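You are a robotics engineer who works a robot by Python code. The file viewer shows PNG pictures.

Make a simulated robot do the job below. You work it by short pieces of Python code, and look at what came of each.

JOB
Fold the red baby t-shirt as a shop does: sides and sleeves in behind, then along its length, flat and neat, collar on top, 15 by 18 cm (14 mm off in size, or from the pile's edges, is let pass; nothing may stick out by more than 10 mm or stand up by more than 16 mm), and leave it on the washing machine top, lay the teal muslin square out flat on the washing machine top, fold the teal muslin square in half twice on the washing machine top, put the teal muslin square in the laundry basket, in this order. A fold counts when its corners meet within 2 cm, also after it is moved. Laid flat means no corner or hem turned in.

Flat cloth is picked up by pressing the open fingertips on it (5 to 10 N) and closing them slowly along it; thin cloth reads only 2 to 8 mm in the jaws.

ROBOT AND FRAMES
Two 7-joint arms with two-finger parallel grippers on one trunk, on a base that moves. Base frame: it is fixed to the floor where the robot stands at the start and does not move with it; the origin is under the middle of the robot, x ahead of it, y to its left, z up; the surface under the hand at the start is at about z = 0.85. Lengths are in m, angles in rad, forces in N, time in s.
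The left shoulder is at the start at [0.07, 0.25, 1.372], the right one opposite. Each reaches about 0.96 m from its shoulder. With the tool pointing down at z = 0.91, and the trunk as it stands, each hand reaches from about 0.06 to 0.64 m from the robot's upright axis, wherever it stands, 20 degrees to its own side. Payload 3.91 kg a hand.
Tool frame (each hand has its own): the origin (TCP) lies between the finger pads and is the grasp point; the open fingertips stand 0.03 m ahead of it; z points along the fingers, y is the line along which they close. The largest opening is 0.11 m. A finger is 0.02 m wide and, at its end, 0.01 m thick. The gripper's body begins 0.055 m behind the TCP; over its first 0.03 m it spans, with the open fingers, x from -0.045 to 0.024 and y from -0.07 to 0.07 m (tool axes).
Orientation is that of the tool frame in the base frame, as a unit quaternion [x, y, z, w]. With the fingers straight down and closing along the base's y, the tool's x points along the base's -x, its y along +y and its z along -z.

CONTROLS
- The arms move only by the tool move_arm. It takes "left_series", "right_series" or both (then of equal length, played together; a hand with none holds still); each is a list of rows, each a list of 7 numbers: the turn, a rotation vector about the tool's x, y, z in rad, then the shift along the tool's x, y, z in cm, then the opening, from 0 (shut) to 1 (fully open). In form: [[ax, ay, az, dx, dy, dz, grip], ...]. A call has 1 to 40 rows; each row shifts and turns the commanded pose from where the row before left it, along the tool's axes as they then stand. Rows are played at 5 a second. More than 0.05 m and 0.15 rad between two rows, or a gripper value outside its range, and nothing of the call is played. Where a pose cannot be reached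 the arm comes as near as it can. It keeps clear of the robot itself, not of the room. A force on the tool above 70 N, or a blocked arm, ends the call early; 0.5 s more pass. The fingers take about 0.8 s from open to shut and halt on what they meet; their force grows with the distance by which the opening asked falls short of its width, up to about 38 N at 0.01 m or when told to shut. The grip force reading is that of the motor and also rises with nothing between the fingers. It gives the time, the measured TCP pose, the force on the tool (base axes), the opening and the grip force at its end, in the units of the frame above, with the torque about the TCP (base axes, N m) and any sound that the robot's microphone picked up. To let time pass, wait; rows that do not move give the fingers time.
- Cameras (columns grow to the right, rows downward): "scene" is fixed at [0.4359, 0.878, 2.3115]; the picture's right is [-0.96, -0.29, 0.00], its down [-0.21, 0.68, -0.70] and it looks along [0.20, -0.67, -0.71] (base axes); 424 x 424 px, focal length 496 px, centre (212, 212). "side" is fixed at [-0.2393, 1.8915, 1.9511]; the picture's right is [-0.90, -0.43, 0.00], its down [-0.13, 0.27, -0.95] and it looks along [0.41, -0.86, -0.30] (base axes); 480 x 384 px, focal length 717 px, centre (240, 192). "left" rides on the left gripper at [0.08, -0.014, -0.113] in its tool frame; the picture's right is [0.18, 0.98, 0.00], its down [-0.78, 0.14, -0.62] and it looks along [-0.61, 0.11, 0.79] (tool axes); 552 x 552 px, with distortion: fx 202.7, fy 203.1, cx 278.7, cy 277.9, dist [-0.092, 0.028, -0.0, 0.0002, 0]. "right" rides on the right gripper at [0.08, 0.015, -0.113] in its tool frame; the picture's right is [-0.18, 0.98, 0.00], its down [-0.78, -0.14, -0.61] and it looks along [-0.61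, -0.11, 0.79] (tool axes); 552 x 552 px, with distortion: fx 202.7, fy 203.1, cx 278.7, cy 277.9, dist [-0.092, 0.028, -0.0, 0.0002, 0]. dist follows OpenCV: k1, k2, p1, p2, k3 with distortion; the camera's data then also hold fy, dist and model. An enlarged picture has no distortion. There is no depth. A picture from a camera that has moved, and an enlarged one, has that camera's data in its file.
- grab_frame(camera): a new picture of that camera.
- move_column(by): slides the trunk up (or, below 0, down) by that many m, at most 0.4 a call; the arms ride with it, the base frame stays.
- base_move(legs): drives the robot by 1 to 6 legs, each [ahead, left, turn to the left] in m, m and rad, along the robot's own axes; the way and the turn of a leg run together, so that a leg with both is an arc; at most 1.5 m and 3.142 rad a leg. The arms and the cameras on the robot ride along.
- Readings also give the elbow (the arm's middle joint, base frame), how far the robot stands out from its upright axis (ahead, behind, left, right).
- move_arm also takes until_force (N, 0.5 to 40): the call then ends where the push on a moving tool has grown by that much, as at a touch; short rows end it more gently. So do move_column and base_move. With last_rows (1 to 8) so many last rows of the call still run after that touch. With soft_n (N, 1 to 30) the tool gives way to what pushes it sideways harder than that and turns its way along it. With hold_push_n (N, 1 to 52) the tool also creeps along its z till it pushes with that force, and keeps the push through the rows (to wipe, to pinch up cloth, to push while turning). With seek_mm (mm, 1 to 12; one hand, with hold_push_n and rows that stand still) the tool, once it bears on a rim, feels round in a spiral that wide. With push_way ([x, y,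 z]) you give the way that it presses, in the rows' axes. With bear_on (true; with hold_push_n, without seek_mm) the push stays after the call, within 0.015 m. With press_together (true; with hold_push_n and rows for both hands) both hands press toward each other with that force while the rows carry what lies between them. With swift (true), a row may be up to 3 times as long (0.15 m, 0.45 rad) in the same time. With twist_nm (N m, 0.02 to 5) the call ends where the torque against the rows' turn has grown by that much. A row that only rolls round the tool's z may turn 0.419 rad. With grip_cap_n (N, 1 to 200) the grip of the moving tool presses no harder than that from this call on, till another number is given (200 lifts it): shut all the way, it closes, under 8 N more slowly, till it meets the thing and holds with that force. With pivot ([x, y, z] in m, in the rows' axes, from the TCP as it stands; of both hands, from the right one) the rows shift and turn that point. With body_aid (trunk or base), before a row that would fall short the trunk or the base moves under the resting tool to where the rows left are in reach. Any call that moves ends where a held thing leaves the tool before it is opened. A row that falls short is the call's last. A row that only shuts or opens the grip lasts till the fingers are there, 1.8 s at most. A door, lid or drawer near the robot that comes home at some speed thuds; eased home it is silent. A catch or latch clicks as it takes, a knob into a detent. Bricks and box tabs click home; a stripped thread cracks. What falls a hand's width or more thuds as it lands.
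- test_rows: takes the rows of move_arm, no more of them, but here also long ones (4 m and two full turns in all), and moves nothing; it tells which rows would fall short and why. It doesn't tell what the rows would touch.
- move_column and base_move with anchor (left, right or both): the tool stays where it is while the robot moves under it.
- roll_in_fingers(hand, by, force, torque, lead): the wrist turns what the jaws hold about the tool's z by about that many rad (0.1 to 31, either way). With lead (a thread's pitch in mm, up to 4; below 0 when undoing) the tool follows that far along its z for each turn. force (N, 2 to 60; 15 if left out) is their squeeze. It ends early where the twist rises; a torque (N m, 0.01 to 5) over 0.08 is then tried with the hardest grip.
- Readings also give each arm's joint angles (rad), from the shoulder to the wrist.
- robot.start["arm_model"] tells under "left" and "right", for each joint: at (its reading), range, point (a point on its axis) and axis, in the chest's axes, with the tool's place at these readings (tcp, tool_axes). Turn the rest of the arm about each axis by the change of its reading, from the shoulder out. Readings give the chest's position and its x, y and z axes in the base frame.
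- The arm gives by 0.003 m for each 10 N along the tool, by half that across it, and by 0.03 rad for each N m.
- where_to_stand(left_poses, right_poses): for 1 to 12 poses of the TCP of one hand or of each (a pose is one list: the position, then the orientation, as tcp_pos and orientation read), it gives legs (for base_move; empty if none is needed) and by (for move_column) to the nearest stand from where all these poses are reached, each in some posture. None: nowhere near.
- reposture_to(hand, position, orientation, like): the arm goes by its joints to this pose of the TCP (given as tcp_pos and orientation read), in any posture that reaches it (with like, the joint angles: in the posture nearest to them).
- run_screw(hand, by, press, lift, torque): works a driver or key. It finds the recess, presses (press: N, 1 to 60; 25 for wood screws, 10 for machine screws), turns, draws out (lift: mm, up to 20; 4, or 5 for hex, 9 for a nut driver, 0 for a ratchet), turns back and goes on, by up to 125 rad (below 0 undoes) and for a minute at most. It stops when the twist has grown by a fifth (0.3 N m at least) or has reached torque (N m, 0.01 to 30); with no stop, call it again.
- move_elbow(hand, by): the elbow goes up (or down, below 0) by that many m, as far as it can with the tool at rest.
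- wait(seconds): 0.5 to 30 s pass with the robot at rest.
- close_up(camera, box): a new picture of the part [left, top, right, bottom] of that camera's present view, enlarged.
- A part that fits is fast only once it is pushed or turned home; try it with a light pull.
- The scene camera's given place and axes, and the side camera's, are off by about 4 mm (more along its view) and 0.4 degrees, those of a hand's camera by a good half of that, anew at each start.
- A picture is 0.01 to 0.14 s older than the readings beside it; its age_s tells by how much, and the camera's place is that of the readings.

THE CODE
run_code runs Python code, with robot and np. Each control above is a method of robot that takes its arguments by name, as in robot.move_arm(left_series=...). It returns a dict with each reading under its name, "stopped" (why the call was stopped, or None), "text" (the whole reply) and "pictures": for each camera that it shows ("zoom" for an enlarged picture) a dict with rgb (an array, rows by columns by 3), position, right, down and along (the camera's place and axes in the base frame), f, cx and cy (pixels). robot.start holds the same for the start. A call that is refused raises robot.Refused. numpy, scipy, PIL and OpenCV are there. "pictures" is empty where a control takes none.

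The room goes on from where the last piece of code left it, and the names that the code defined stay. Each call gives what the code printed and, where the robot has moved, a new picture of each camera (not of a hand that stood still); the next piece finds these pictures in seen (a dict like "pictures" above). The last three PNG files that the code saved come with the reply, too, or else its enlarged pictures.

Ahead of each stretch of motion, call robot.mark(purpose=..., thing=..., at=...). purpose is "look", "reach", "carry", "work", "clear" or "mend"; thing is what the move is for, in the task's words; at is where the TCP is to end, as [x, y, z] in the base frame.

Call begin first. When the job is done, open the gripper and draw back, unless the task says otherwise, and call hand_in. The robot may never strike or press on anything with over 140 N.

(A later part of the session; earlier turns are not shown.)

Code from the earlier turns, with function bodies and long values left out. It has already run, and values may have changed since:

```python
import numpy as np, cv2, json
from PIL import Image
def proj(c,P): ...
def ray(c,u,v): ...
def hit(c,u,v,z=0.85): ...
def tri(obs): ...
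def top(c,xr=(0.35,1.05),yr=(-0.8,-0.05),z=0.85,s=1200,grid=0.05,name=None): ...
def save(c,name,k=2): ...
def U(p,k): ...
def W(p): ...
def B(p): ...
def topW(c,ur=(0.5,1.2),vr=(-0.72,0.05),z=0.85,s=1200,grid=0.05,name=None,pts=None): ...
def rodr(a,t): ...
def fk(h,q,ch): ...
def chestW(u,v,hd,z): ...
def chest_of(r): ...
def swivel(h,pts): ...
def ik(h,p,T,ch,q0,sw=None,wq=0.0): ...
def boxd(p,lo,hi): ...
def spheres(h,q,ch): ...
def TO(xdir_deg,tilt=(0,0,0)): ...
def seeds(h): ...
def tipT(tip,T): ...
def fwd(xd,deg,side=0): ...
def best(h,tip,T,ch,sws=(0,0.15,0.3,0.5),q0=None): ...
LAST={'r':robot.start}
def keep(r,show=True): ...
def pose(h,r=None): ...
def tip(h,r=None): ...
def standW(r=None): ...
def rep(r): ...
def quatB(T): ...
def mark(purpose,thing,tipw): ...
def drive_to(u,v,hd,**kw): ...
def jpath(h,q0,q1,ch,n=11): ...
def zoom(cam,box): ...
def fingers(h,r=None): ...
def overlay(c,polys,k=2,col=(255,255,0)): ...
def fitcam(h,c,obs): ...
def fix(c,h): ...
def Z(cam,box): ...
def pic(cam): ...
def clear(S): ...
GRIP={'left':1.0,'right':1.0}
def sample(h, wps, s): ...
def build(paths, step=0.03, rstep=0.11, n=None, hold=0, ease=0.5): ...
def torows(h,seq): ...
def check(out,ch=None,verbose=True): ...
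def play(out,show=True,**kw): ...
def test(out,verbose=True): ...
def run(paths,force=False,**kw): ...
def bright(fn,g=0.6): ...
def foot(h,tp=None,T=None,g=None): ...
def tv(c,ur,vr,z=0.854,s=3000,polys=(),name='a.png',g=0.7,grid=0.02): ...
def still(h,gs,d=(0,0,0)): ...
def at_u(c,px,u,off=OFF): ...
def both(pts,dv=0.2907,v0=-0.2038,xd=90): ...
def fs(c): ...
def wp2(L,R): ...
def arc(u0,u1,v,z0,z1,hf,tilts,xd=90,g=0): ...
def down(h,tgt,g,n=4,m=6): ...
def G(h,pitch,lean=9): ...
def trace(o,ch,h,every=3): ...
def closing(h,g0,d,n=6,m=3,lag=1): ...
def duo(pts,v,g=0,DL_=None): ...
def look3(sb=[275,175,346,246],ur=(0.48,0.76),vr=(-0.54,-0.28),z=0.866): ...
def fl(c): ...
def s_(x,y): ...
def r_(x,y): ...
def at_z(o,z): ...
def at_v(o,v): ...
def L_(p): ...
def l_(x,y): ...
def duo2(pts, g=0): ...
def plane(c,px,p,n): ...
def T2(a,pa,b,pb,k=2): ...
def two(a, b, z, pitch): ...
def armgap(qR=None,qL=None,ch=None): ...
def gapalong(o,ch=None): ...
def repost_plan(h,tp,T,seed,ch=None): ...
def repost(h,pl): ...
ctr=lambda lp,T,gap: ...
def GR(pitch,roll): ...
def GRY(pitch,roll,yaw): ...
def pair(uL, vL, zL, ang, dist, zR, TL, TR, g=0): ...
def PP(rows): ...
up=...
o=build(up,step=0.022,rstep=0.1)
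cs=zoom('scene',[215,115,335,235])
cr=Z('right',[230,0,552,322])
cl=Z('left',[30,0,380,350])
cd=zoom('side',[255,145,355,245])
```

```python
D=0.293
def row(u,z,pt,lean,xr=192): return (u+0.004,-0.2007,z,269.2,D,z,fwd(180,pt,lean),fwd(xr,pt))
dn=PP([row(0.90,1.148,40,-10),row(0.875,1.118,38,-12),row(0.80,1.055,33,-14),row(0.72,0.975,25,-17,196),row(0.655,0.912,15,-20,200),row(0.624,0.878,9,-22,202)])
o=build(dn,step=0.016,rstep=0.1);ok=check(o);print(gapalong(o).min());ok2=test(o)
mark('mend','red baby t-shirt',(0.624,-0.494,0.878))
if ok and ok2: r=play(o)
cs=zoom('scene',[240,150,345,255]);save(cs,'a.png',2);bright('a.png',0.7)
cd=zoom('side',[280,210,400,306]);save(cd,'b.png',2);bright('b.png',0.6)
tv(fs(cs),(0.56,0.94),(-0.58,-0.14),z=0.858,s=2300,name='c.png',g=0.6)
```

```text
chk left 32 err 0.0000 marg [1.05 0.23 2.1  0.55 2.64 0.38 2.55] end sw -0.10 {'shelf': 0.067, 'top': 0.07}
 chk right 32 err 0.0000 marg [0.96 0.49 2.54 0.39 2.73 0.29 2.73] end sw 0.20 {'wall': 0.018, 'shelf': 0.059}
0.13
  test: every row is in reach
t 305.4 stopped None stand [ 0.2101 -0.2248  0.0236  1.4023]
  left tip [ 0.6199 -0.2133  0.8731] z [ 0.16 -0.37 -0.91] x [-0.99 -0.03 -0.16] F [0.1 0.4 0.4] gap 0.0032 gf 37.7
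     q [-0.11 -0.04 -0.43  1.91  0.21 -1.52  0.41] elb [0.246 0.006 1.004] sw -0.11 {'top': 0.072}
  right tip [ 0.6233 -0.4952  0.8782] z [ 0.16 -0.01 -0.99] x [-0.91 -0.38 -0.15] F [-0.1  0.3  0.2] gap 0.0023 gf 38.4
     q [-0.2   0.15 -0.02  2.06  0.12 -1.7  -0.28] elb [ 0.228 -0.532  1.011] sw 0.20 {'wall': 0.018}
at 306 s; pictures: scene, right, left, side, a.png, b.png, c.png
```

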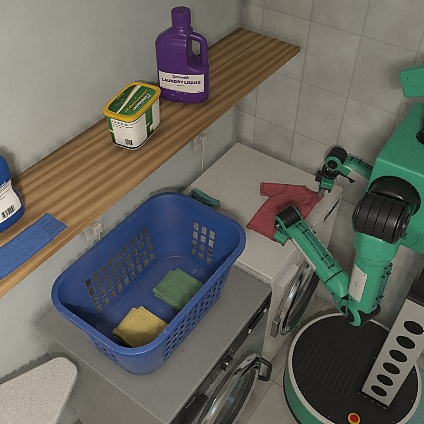

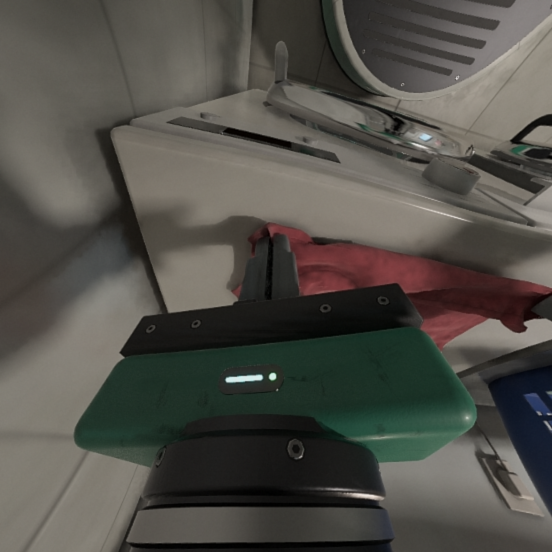

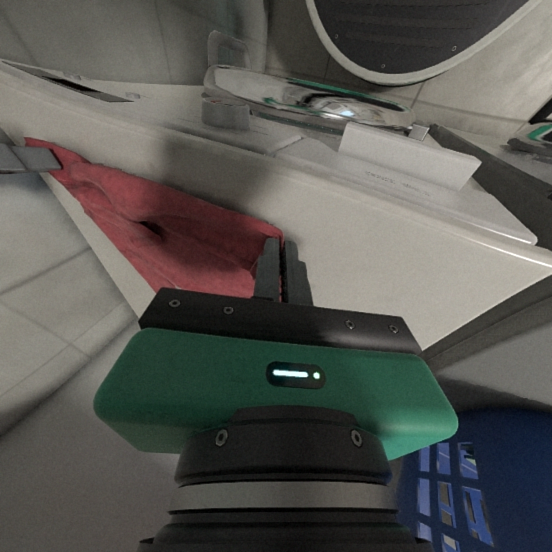

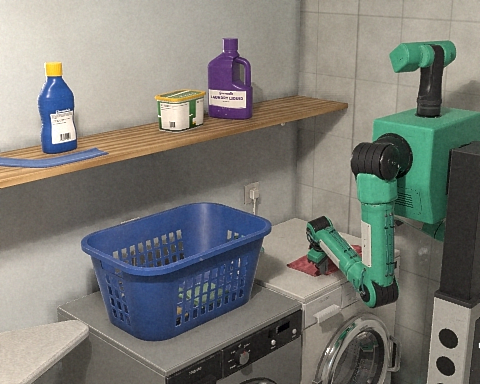

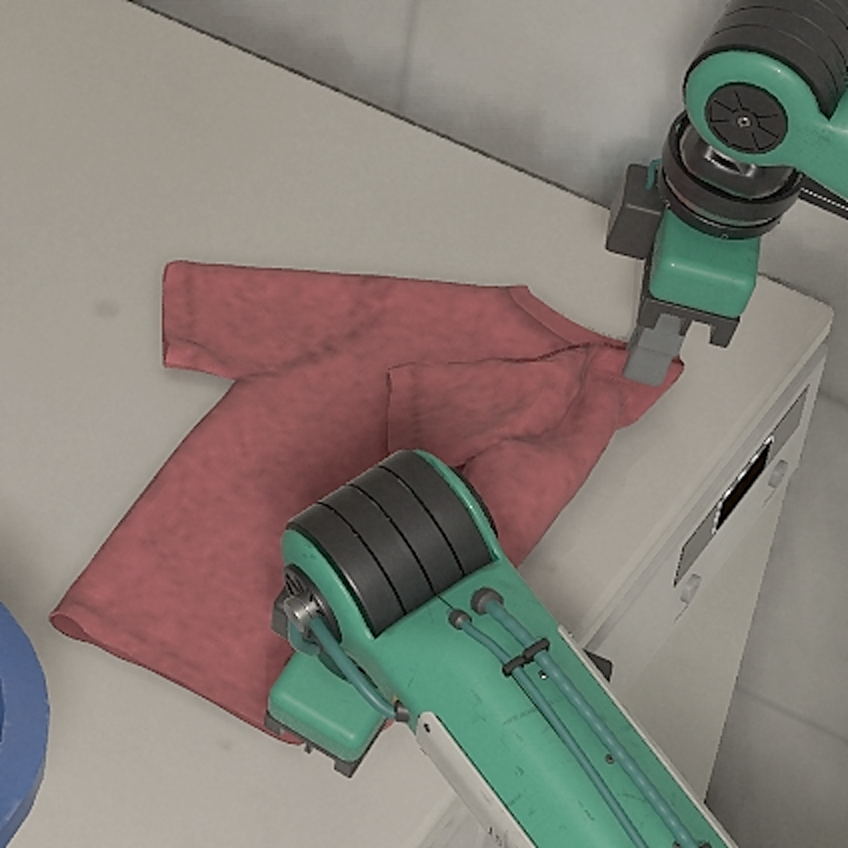

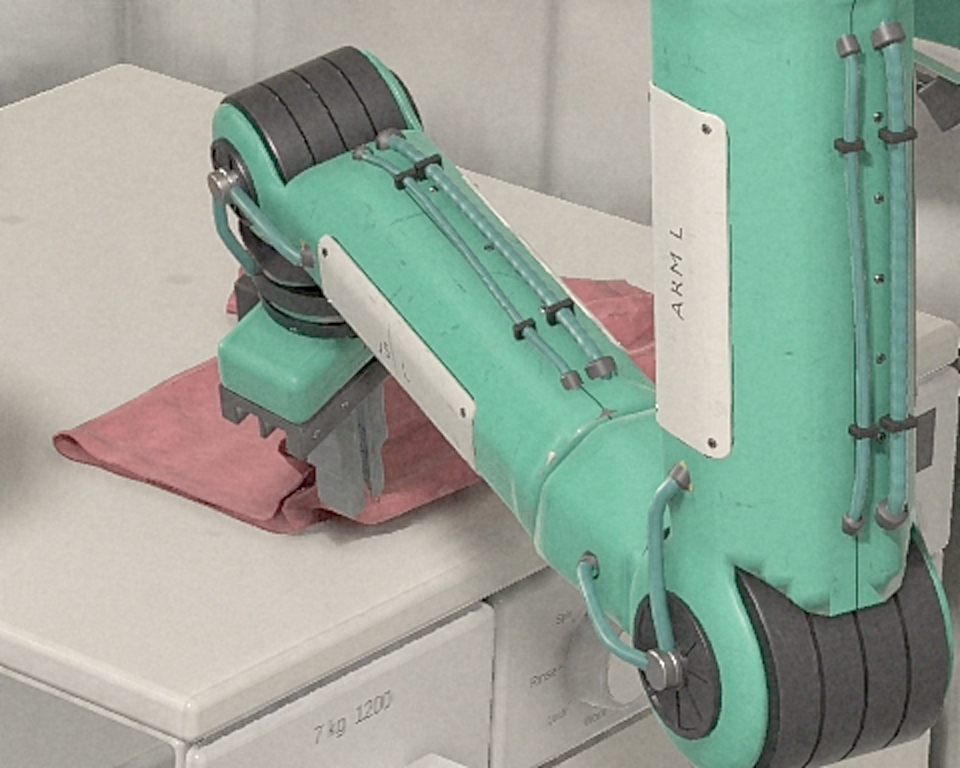

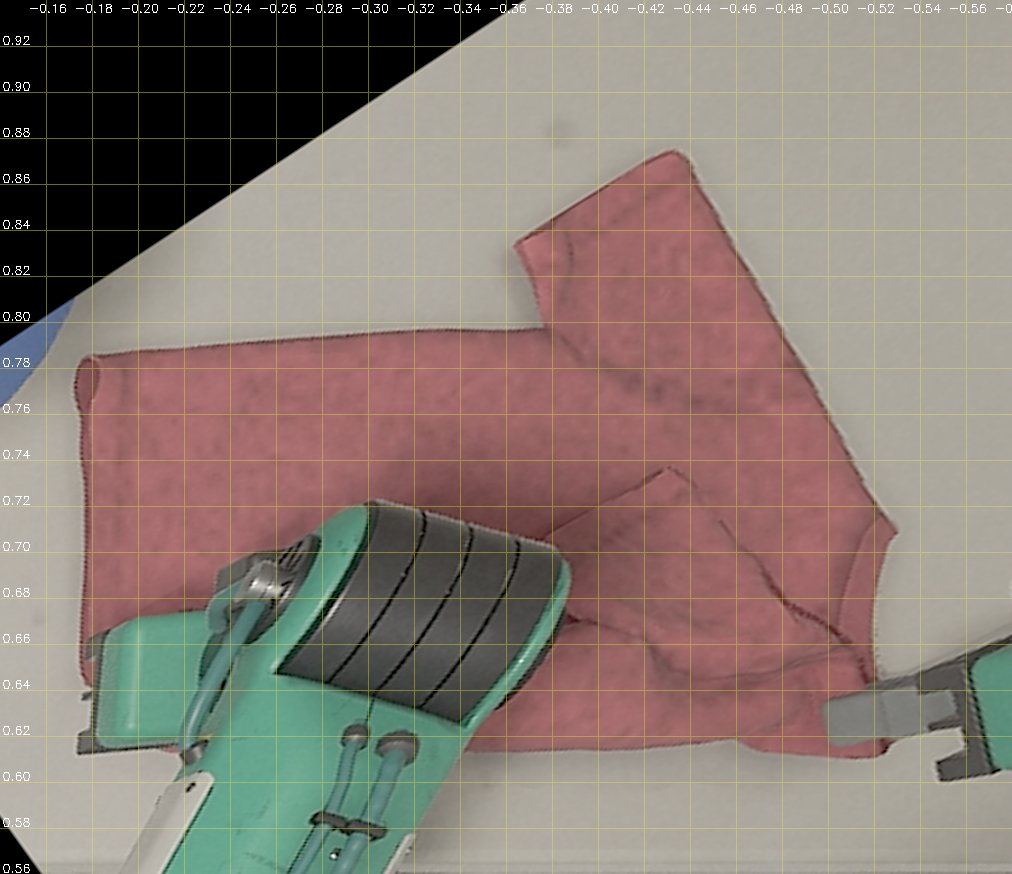

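```python
P={'left':[(L_((0.612,-0.202,0.865)),fwd(180,6,-22),0)],'right':[((0.604,-0.493,0.8645),fwd(200,6),0)]}
r=run(P,step=0.005,force=True)
cs=zoom('scene',[240,150,345,255]);tv(fs(cs),(0.56,0.94),(-0.58,-0.14),z=0.858,s=2300,name='c.png',g=0.6)
cr=Z('right',[200,150,500,450]);save(cr,'a.png',2);bright('a.png',0.6)
cl=Z('left',[20,90,340,410]);save(cl,'b.png',2);bright('b.png',0.6)
```

```text
chk left 6 err 0.0000 marg [1.03 0.36 2.14 0.62 2.63 0.47 2.6 ] end sw -0.11 {'top': 0.057}
 chk right 6 err 0.0000 marg [0.94 0.54 2.55 0.46 2.74 0.29 2.73] end sw 0.19 {'wall': 0.019}
t 307.4 stopped None stand [ 0.2101 -0.2248  0.0236  1.4023]
  left tip [ 0.6045 -0.2133  0.8603] z [ 0.1  -0.37 -0.92] x [-0.99 -0.02 -0.1 ] F [-0.1  0.5  1.3] gap 0.0032 gf 38.2
     q [-0.12 -0.04 -0.43  1.89  0.23 -1.54  0.41] elb [0.241 0.006 1.004] sw -0.12 {'top': 0.059}
  right tip [ 0.6041 -0.4937  0.865 ] z [ 0.1   0.01 -1.  ] x [-0.93 -0.35 -0.1 ] F [-0.   0.1  0.7] gap 0.0023 gf 37.5
     q [-0.22  0.14 -0.01  2.05  0.13 -1.72 -0.26] elb [ 0.219 -0.528  1.011] sw 0.19 {'wall': 0.023}
at 307 s; pictures: scene, right, left, side, c.png, a.png, b.png
```

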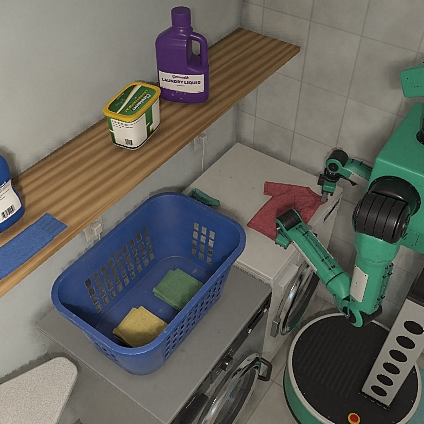

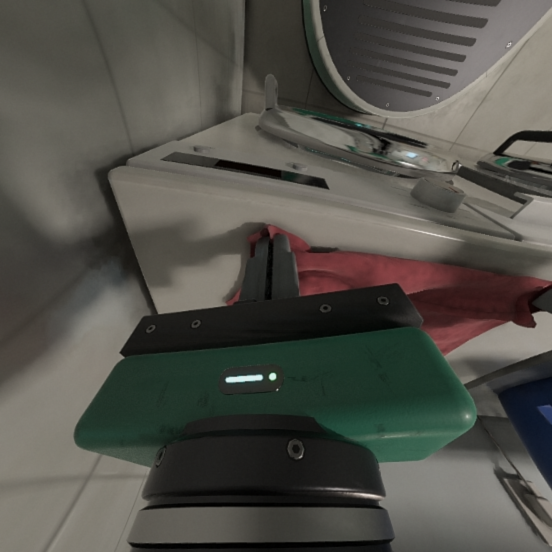

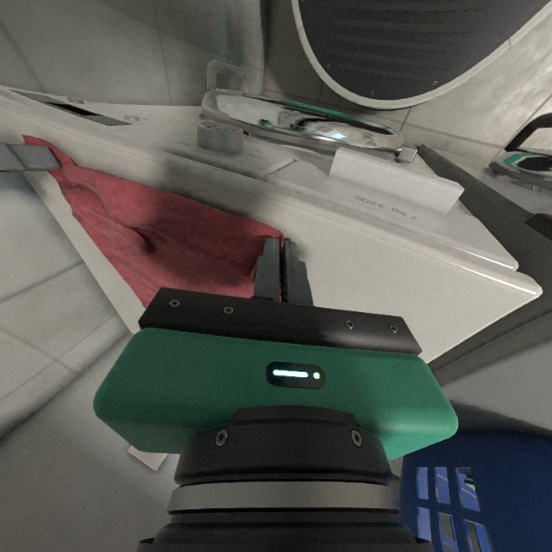

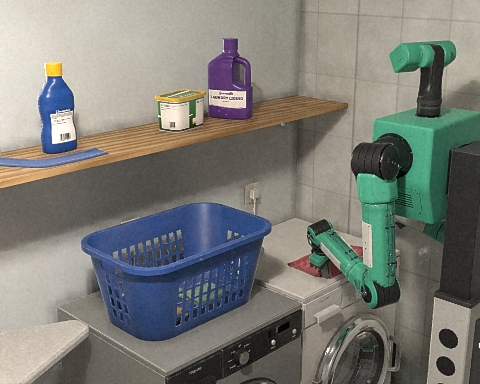

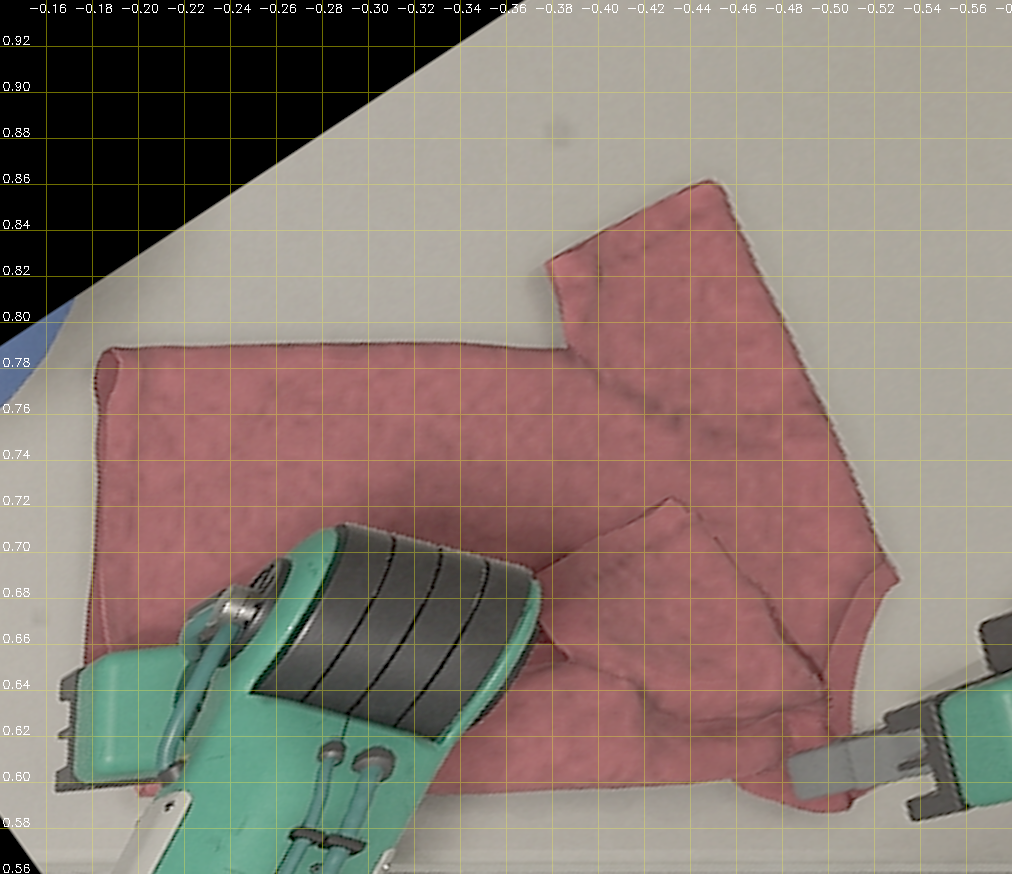

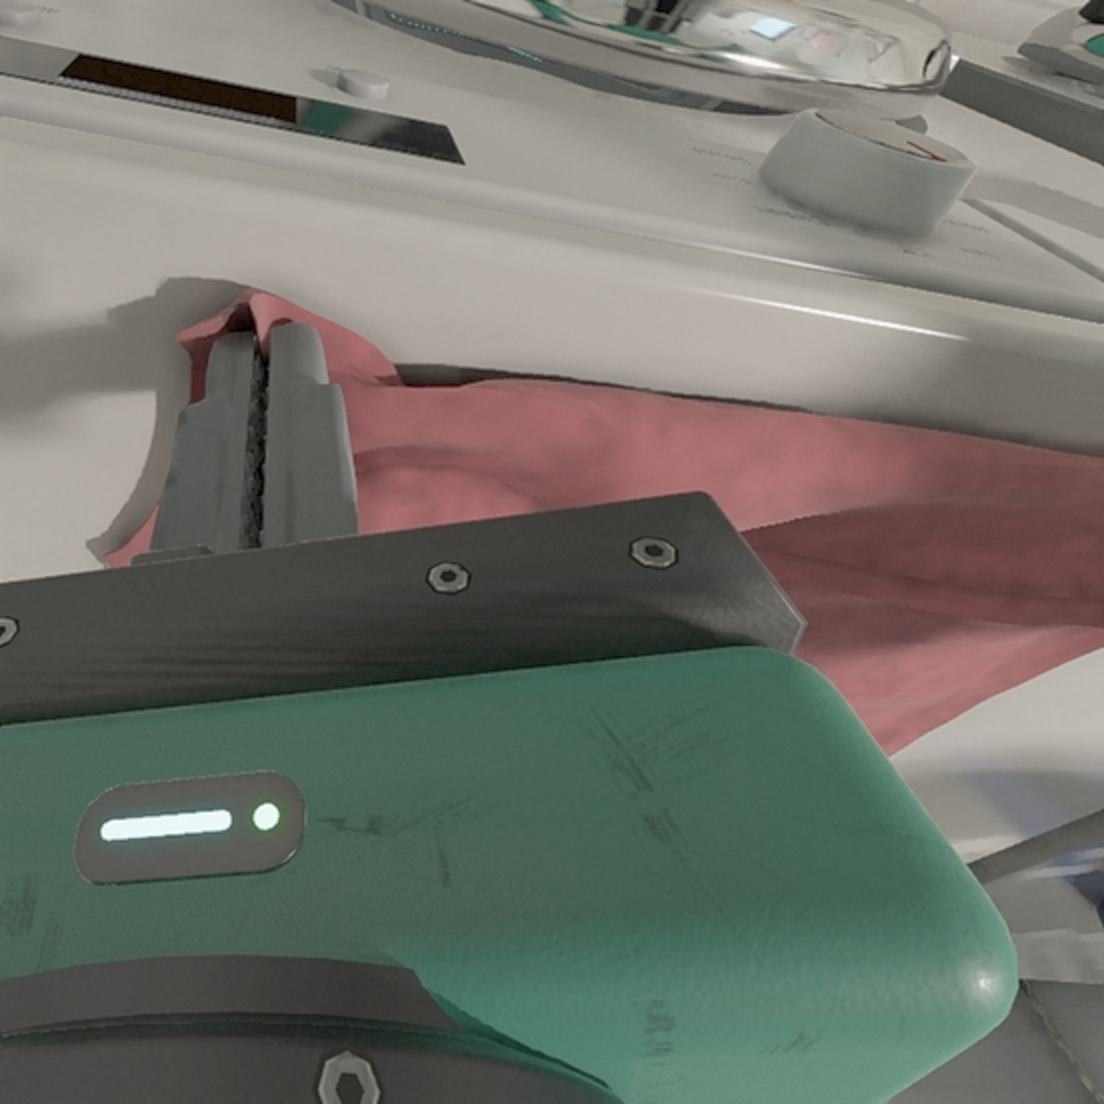

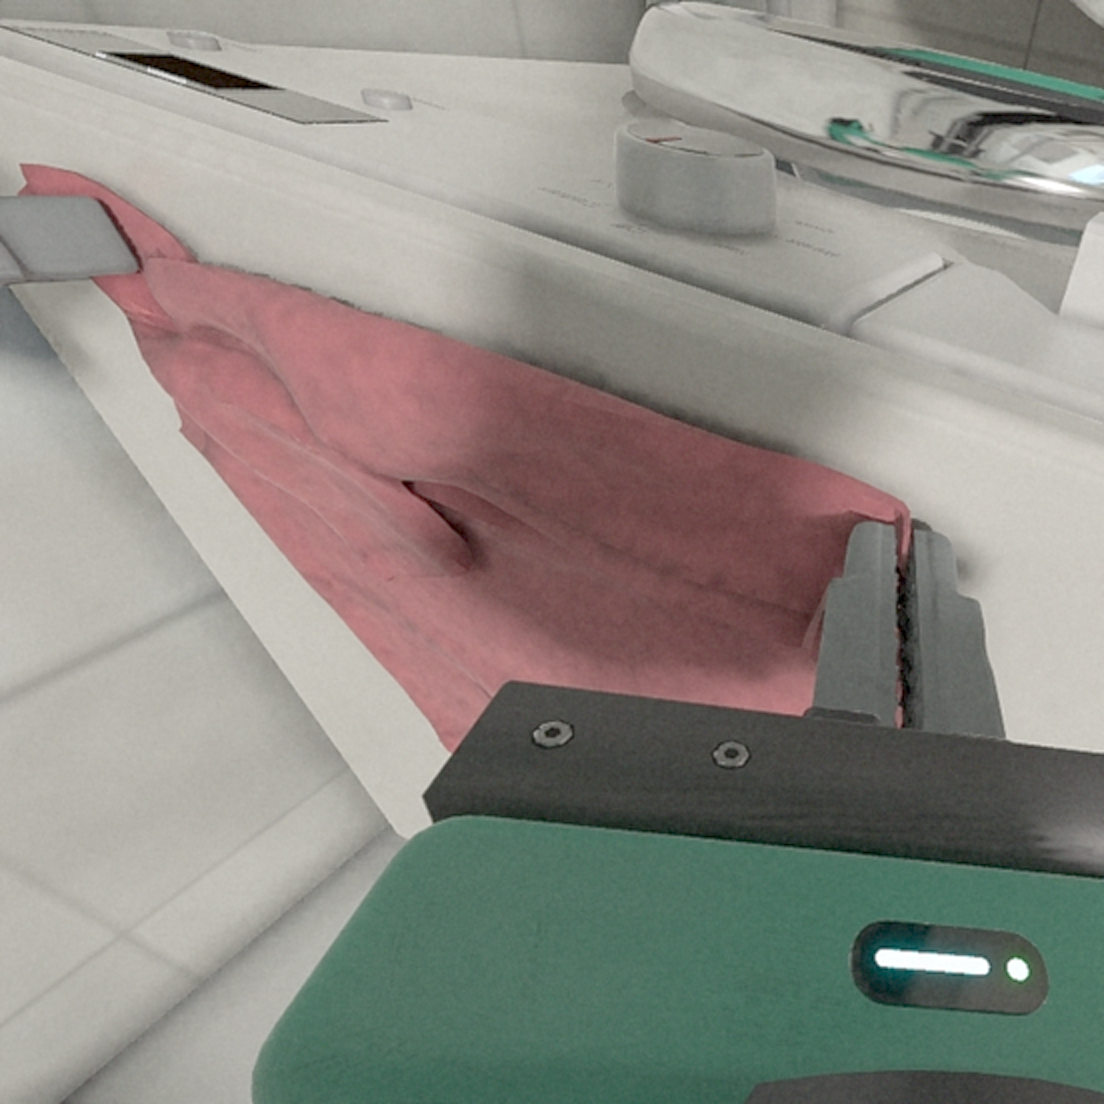

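```python
print(tip('left'),tip('right'),GRIP)
look3()
```

```text
[ 0.6045 -0.2133  0.8603] [ 0.6041 -0.4937  0.865 ] {'left': 0.0, 'right': 0.0}
at 307 s; pictures: a.png, b.png, c.png
```

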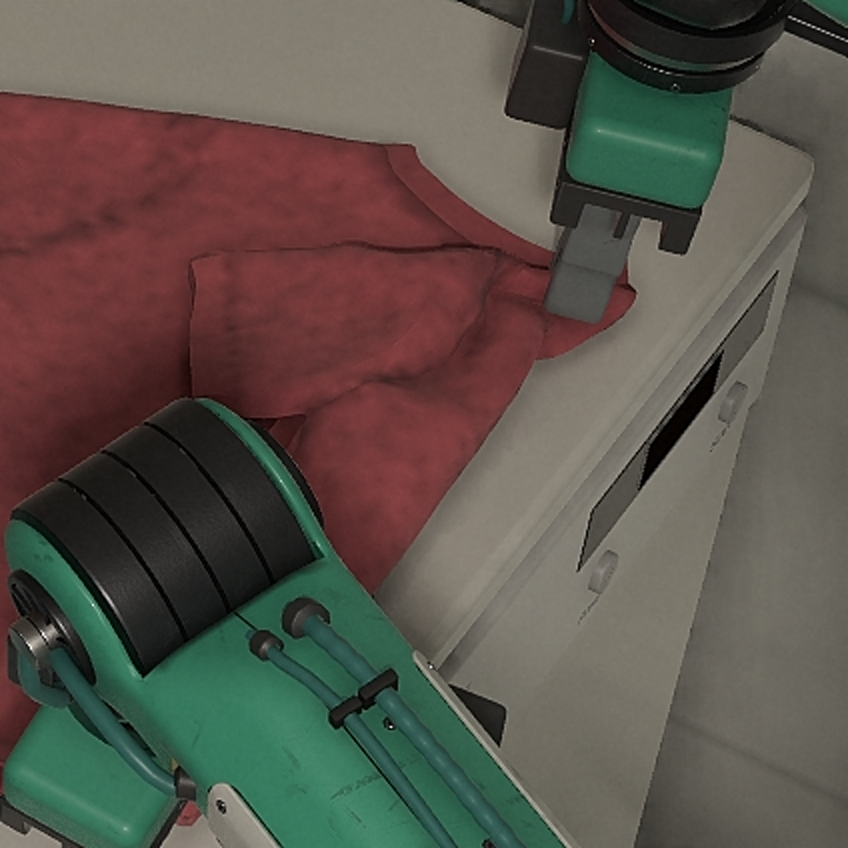

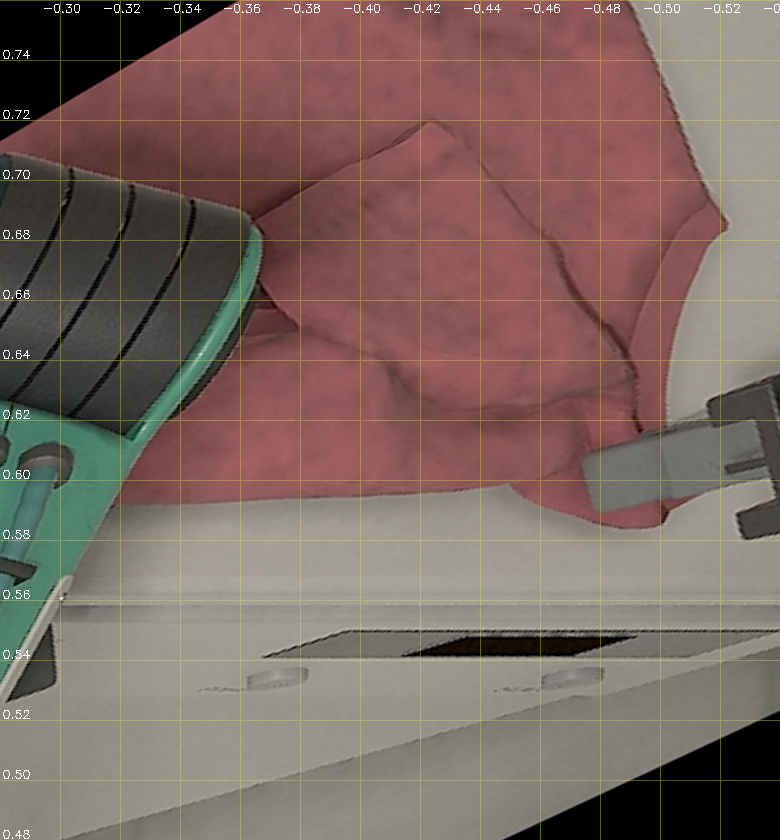

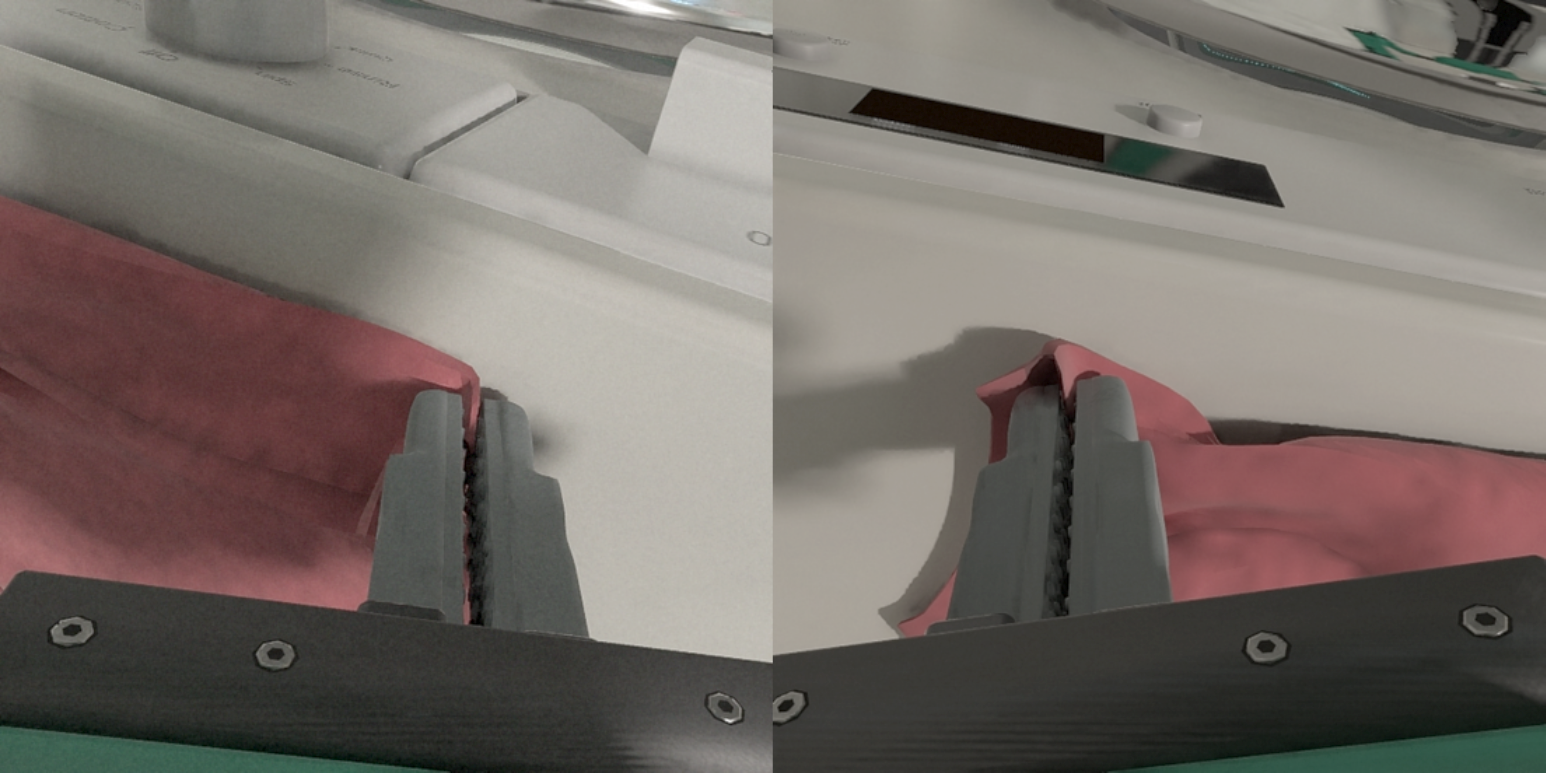

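```python
print({k:(np.round(v,3) if isinstance(v,(list,np.ndarray,float)) else v) for k,v in LAST['r'].items() if k not in('text','pictures')})
c=zoom('scene',[215,130,365,280]);save(c,'a.png',2)
tv(fs(c),(0.55,0.95),(-0.62,-0.12),z=0.858,s=2000,name='b.png')
c=zoom('side',[280,200,400,296]);save(c,'c.png',2)
```

```text
{'stopped': None, 't': np.float64(307.4), 'left_tcp_pos': array([ 0.503, -0.387,  0.888]), 'left_orientation': array([ 0.16 ,  0.967, -0.196,  0.02 ]), 'left_wrist_force': array([0.1, 0.5, 1.3]), 'left_moment': array([-0.03, -0.03,  0.  ]), 'left_finger_gap': np.float64(0.003), 'left_grip_force': np.float64(38.2), 'left_joint angles': array([-0.124, -0.035, -0.428,  1.887,  0.229, -1.541,  0.41 ]), 'left_elbow': array([ 0.23 , -0.073,  1.004]), 'right_tcp_pos': array([ 0.408, -0.663,  0.895]), 'right_orientation': array([-0.011,  0.999, -0.014,  0.048]), 'right_wrist_force': array([0. , 0.1, 0.7]), 'right_moment': array([ 0.  , -0.03, -0.01]), 'right_finger_gap': np.float64(0.002), 'right_grip_force': np.float64(37.5), 'right_joint angles': array([-0.218,  0.138, -0.01 ,  2.049,  0.131, -1.724, -0.257]), 'right_elbow': array([ 0.035, -0.57 ,  1.011]), "left joints allow a turn about the tool's z of": array([ 5.585, -0.349]), "right joints allow a turn about the tool's z of": array([ 0.873, -3.665]), 'trunk travel left (down, up)': array([-0.837,  0.103]), 'robot x, y, heading': array([ 0.126, -0.281, -0.308]), 'stands out': array([0.44, 0.29, 0.31, 0.37]), 'chest position': array([ 0.126, -0.28 ,  1.402]), 'chest axes': array([[ 0.953, -0.302, -0.002],
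       [ 0.302,  0.953,  0.001],
       [ 0.001, -0.001,  1.   ]]), 'stops so far': 1}
at 307 s; pictures: a.png, b.png, c.png
```

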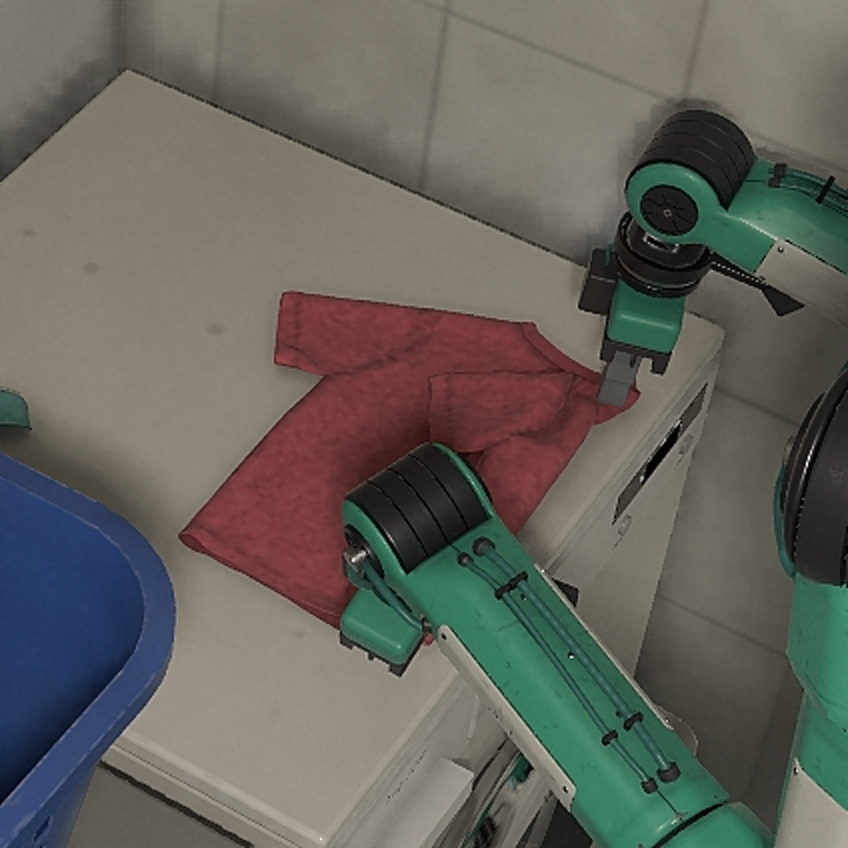

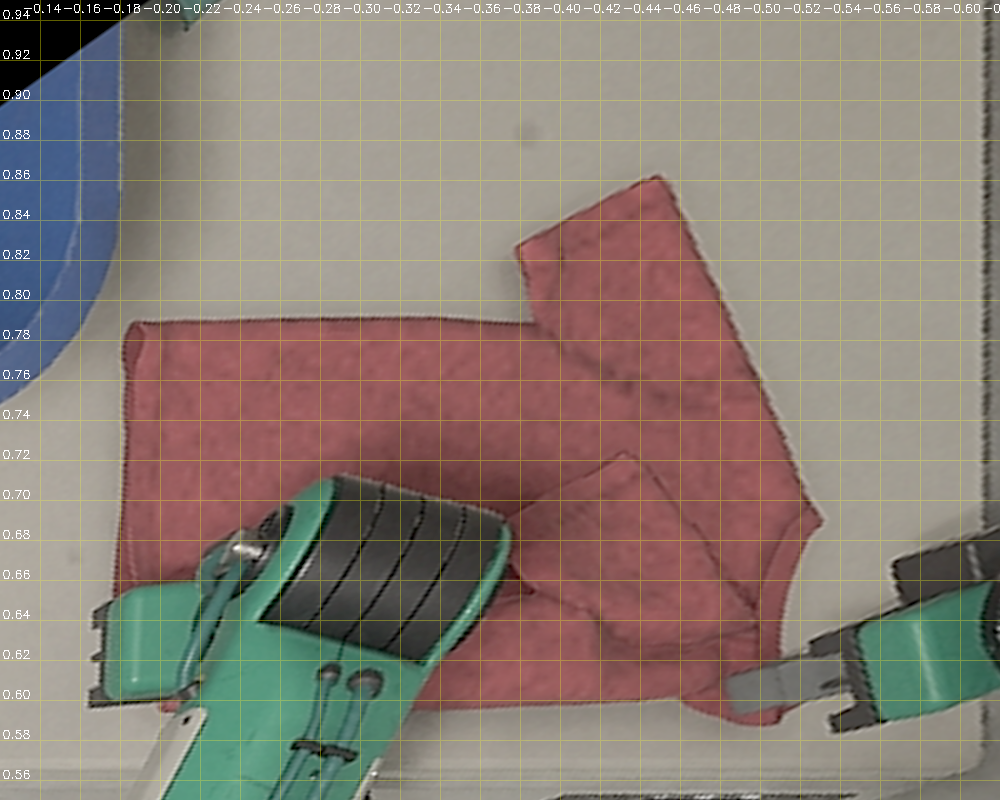

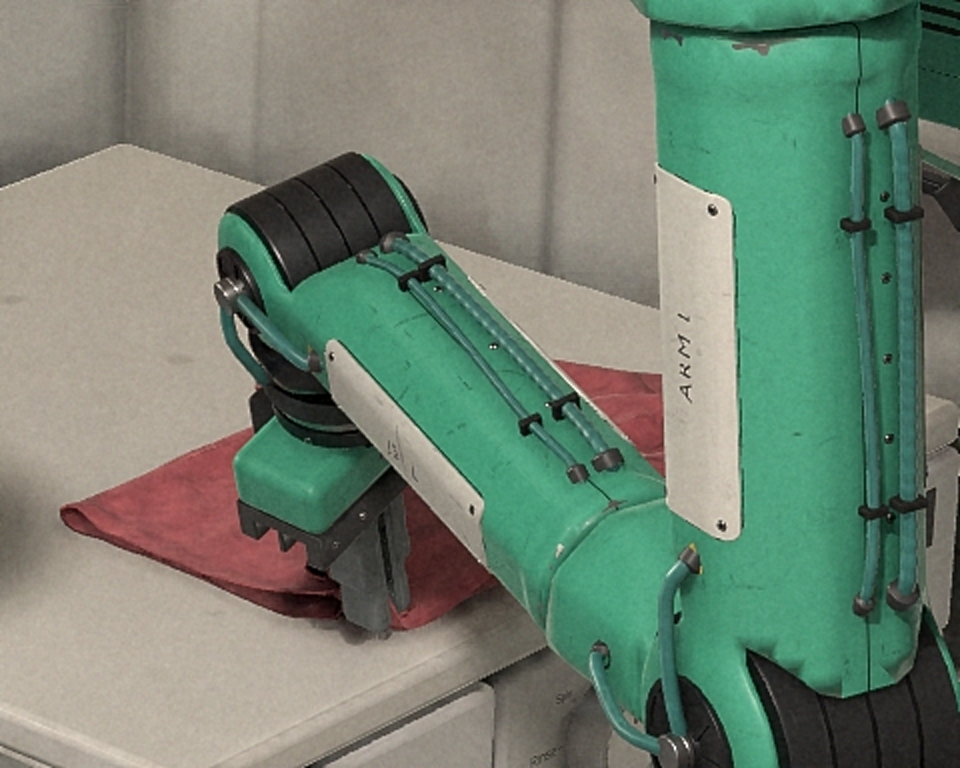

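```python
tl,tr=tip('left'),tip('right')
TL0,TR0=pose('left')[1],pose('right')[1]
paths={'left':[(tl+[0,0.012,0.002],TL0,0.028),(tl+[0,0.024,0.022],TL0,0.030),(tl+[0.02,0.035,0.06],fwd(165,6,-14),0.030),((0.70,-0.175,0.95),fwd(130,6,-6),0.030)],
 'right':[(tr+[0,-0.004,0.003],TR0,0.020),(tr+[0,-0.010,0.024],TR0,0.024),(tr+[0.012,-0.012,0.06],fwd(188,6),0.028),((0.68,-0.50,0.96),fwd(150,6),0.030)]}
o=build(paths,step=0.02);print(check(o),test(o));print(gapalong(o))
```

```text
chk left 14 err 0.0000 marg [1.03 0.37 1.91 0.52 2.52 0.15 2.6 ] end sw 0.34 {'top': 0.058}
 chk right 14 err 0.0000 marg [0.94 0.24 2.34 0.37 2.68 0.01 2.74] end sw -0.21 {'wall': 0.017}
  test: every row is in reach
True True
[0.165 0.175 0.187 0.19  0.189 0.186 0.184 0.183 0.183 0.183 0.184 0.185 0.186 0.186]
at 307 s; pictures: scene, side
```

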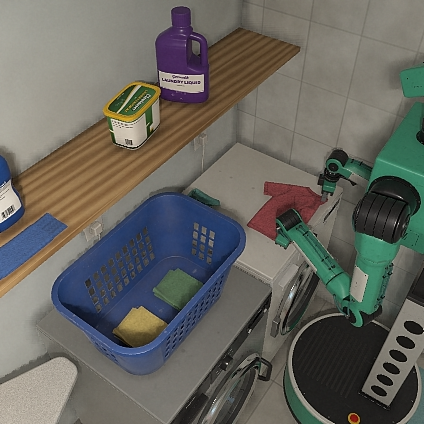

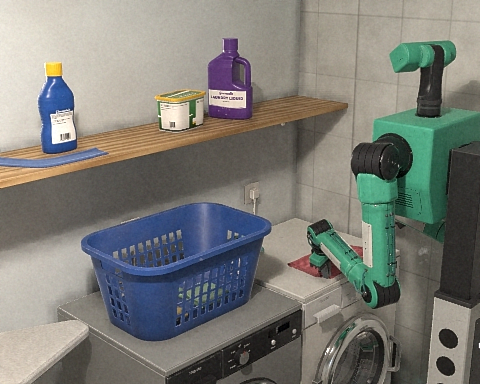

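```python
paths={'left':[(tl+[0,0.012,0.002],TL0,0.028),(tl+[0,0.024,0.022],TL0,0.030),(tl+[0.02,0.05,0.08],fwd(160,6,-12),0.030)],
 'right':[(tr+[0,-0.003,0.003],TR0,0.020),(tr+[0,-0.007,0.024],TR0,0.024),(tr+[0.02,-0.004,0.08],fwd(178,8),0.030)]}
mark('clear','red baby t-shirt',paths['right'][-1][0])
r=run(paths,step=0.02,hold=1)
c=zoom('scene',[240,150,345,255]);save(c,'a.png',2)
tv(fs(c),(0.55,0.90),(-0.58,-0.14),z=0.858,s=2400,name='b.png')
c2=zoom('side',[280,200,400,296]);save(c2,'c.png',2)
```

```text
chk left 8 err 0.0000 marg [1.03 0.37 2.05 0.48 2.6  0.17 2.6 ] end sw 0.13 {'top': 0.058}
 chk right 8 err 0.0000 marg [0.94 0.42 2.48 0.34 2.71 0.08 2.74] end sw 0.04 {'wall': 0.02}
t 309.4 stopped None stand [ 0.2101 -0.2248  0.0236  1.4013]
  left tip [ 0.6241 -0.1626  0.9396] z [ 0.11 -0.21 -0.97] x [-0.93  0.32 -0.17] F [-0.1  0.1  0.4] gap 0.0293 gf 0.0
     q [ 0.05  0.09 -0.52  2.05  0.25 -1.84  0.24] elb [0.308 0.056 1.004] sw 0.13 {}
  right tip [ 0.6236 -0.4967  0.9455] z [ 0.14 -0.   -0.99] x [-0.99  0.04 -0.14] F [-0.2 -0.3  0. ] gap 0.0313 gf 0.1
     q [-0.12  0.02  0.09  2.19  0.04 -1.93 -0.  ] elb [ 0.258 -0.48   1.002] sw 0.03 {'wall': 0.05}
at 309 s; pictures: scene, right, left, side, a.png, b.png, c.png
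```

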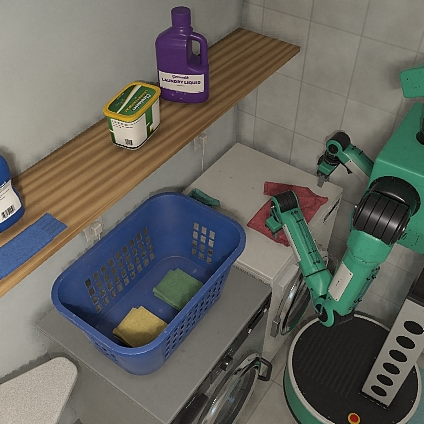

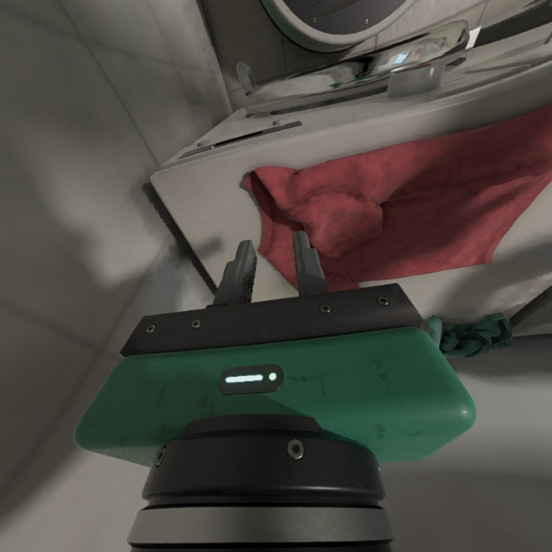

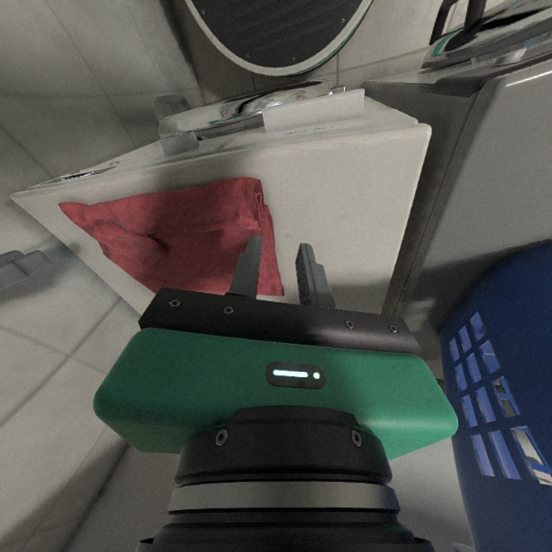

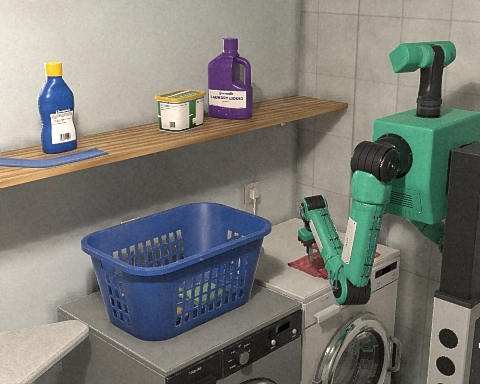

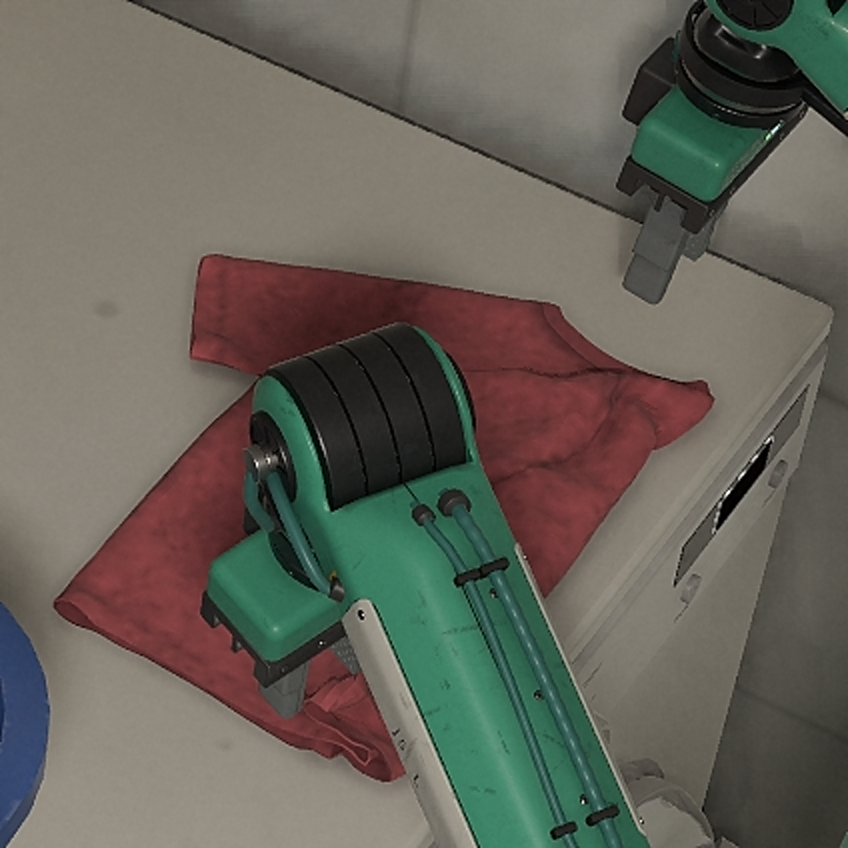

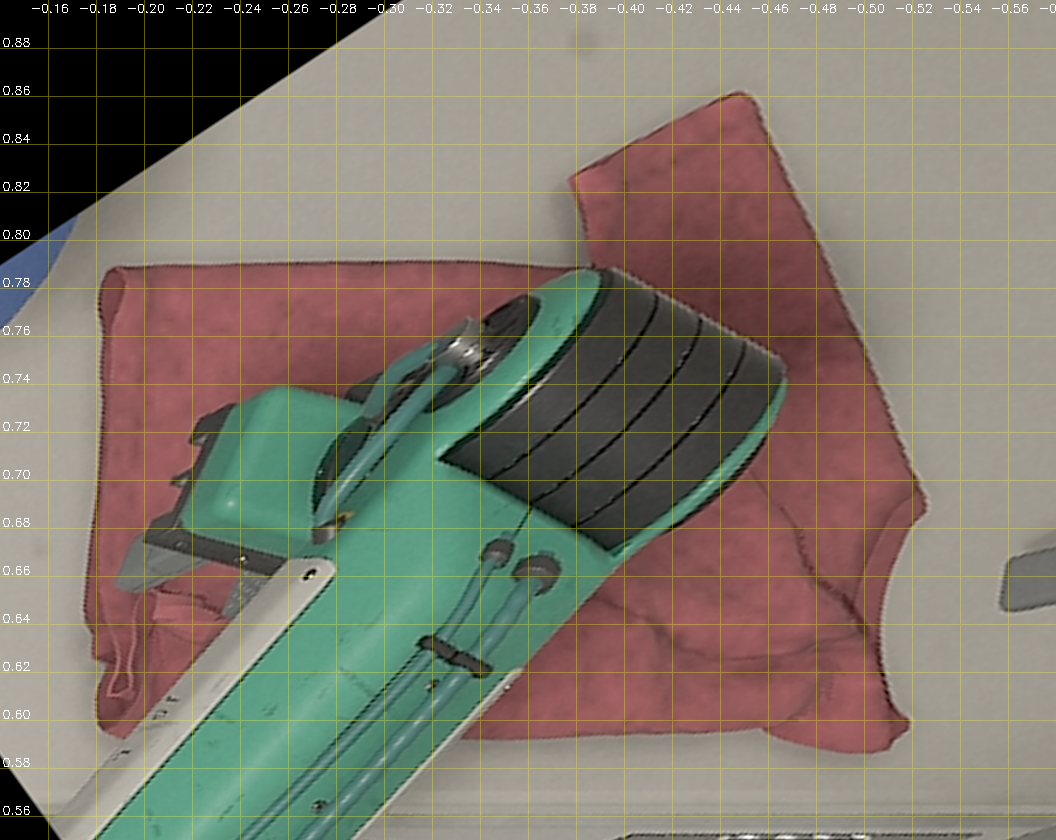

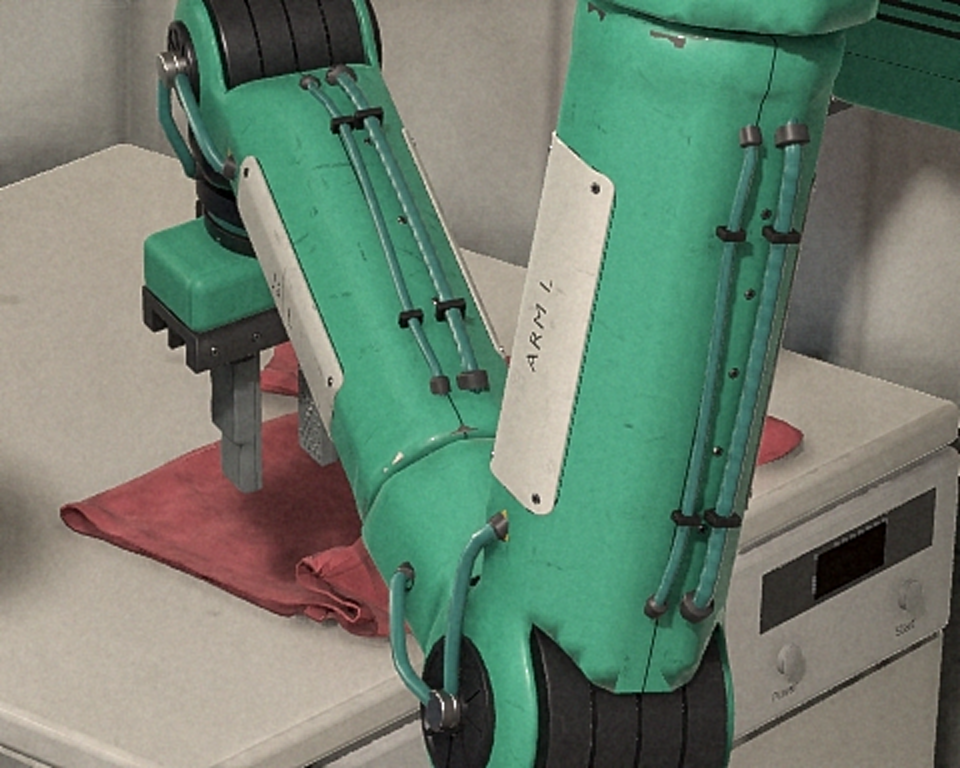

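```python
cl=Z('left',[150,150,300,300]);save(cl,'a.png',2);bright('a.png',0.7)
cr=Z('right',[225,135,405,315]);save(cr,'b.png',2);bright('b.png',0.7)
cL=pic('left');cR=pic('right')
a=tv(fl(cL),(0.56,0.82),(-0.36,-0.14),z=0.860,s=3000,name='c.png')
b=tv(cR,(0.56,0.82),(-0.56,-0.30),z=0.860,s=3000,name='c.png')
Image.fromarray(np.hstack([a,b])).save('c.png')
```

```text
at 309 s; pictures: a.png, b.png, c.png
```

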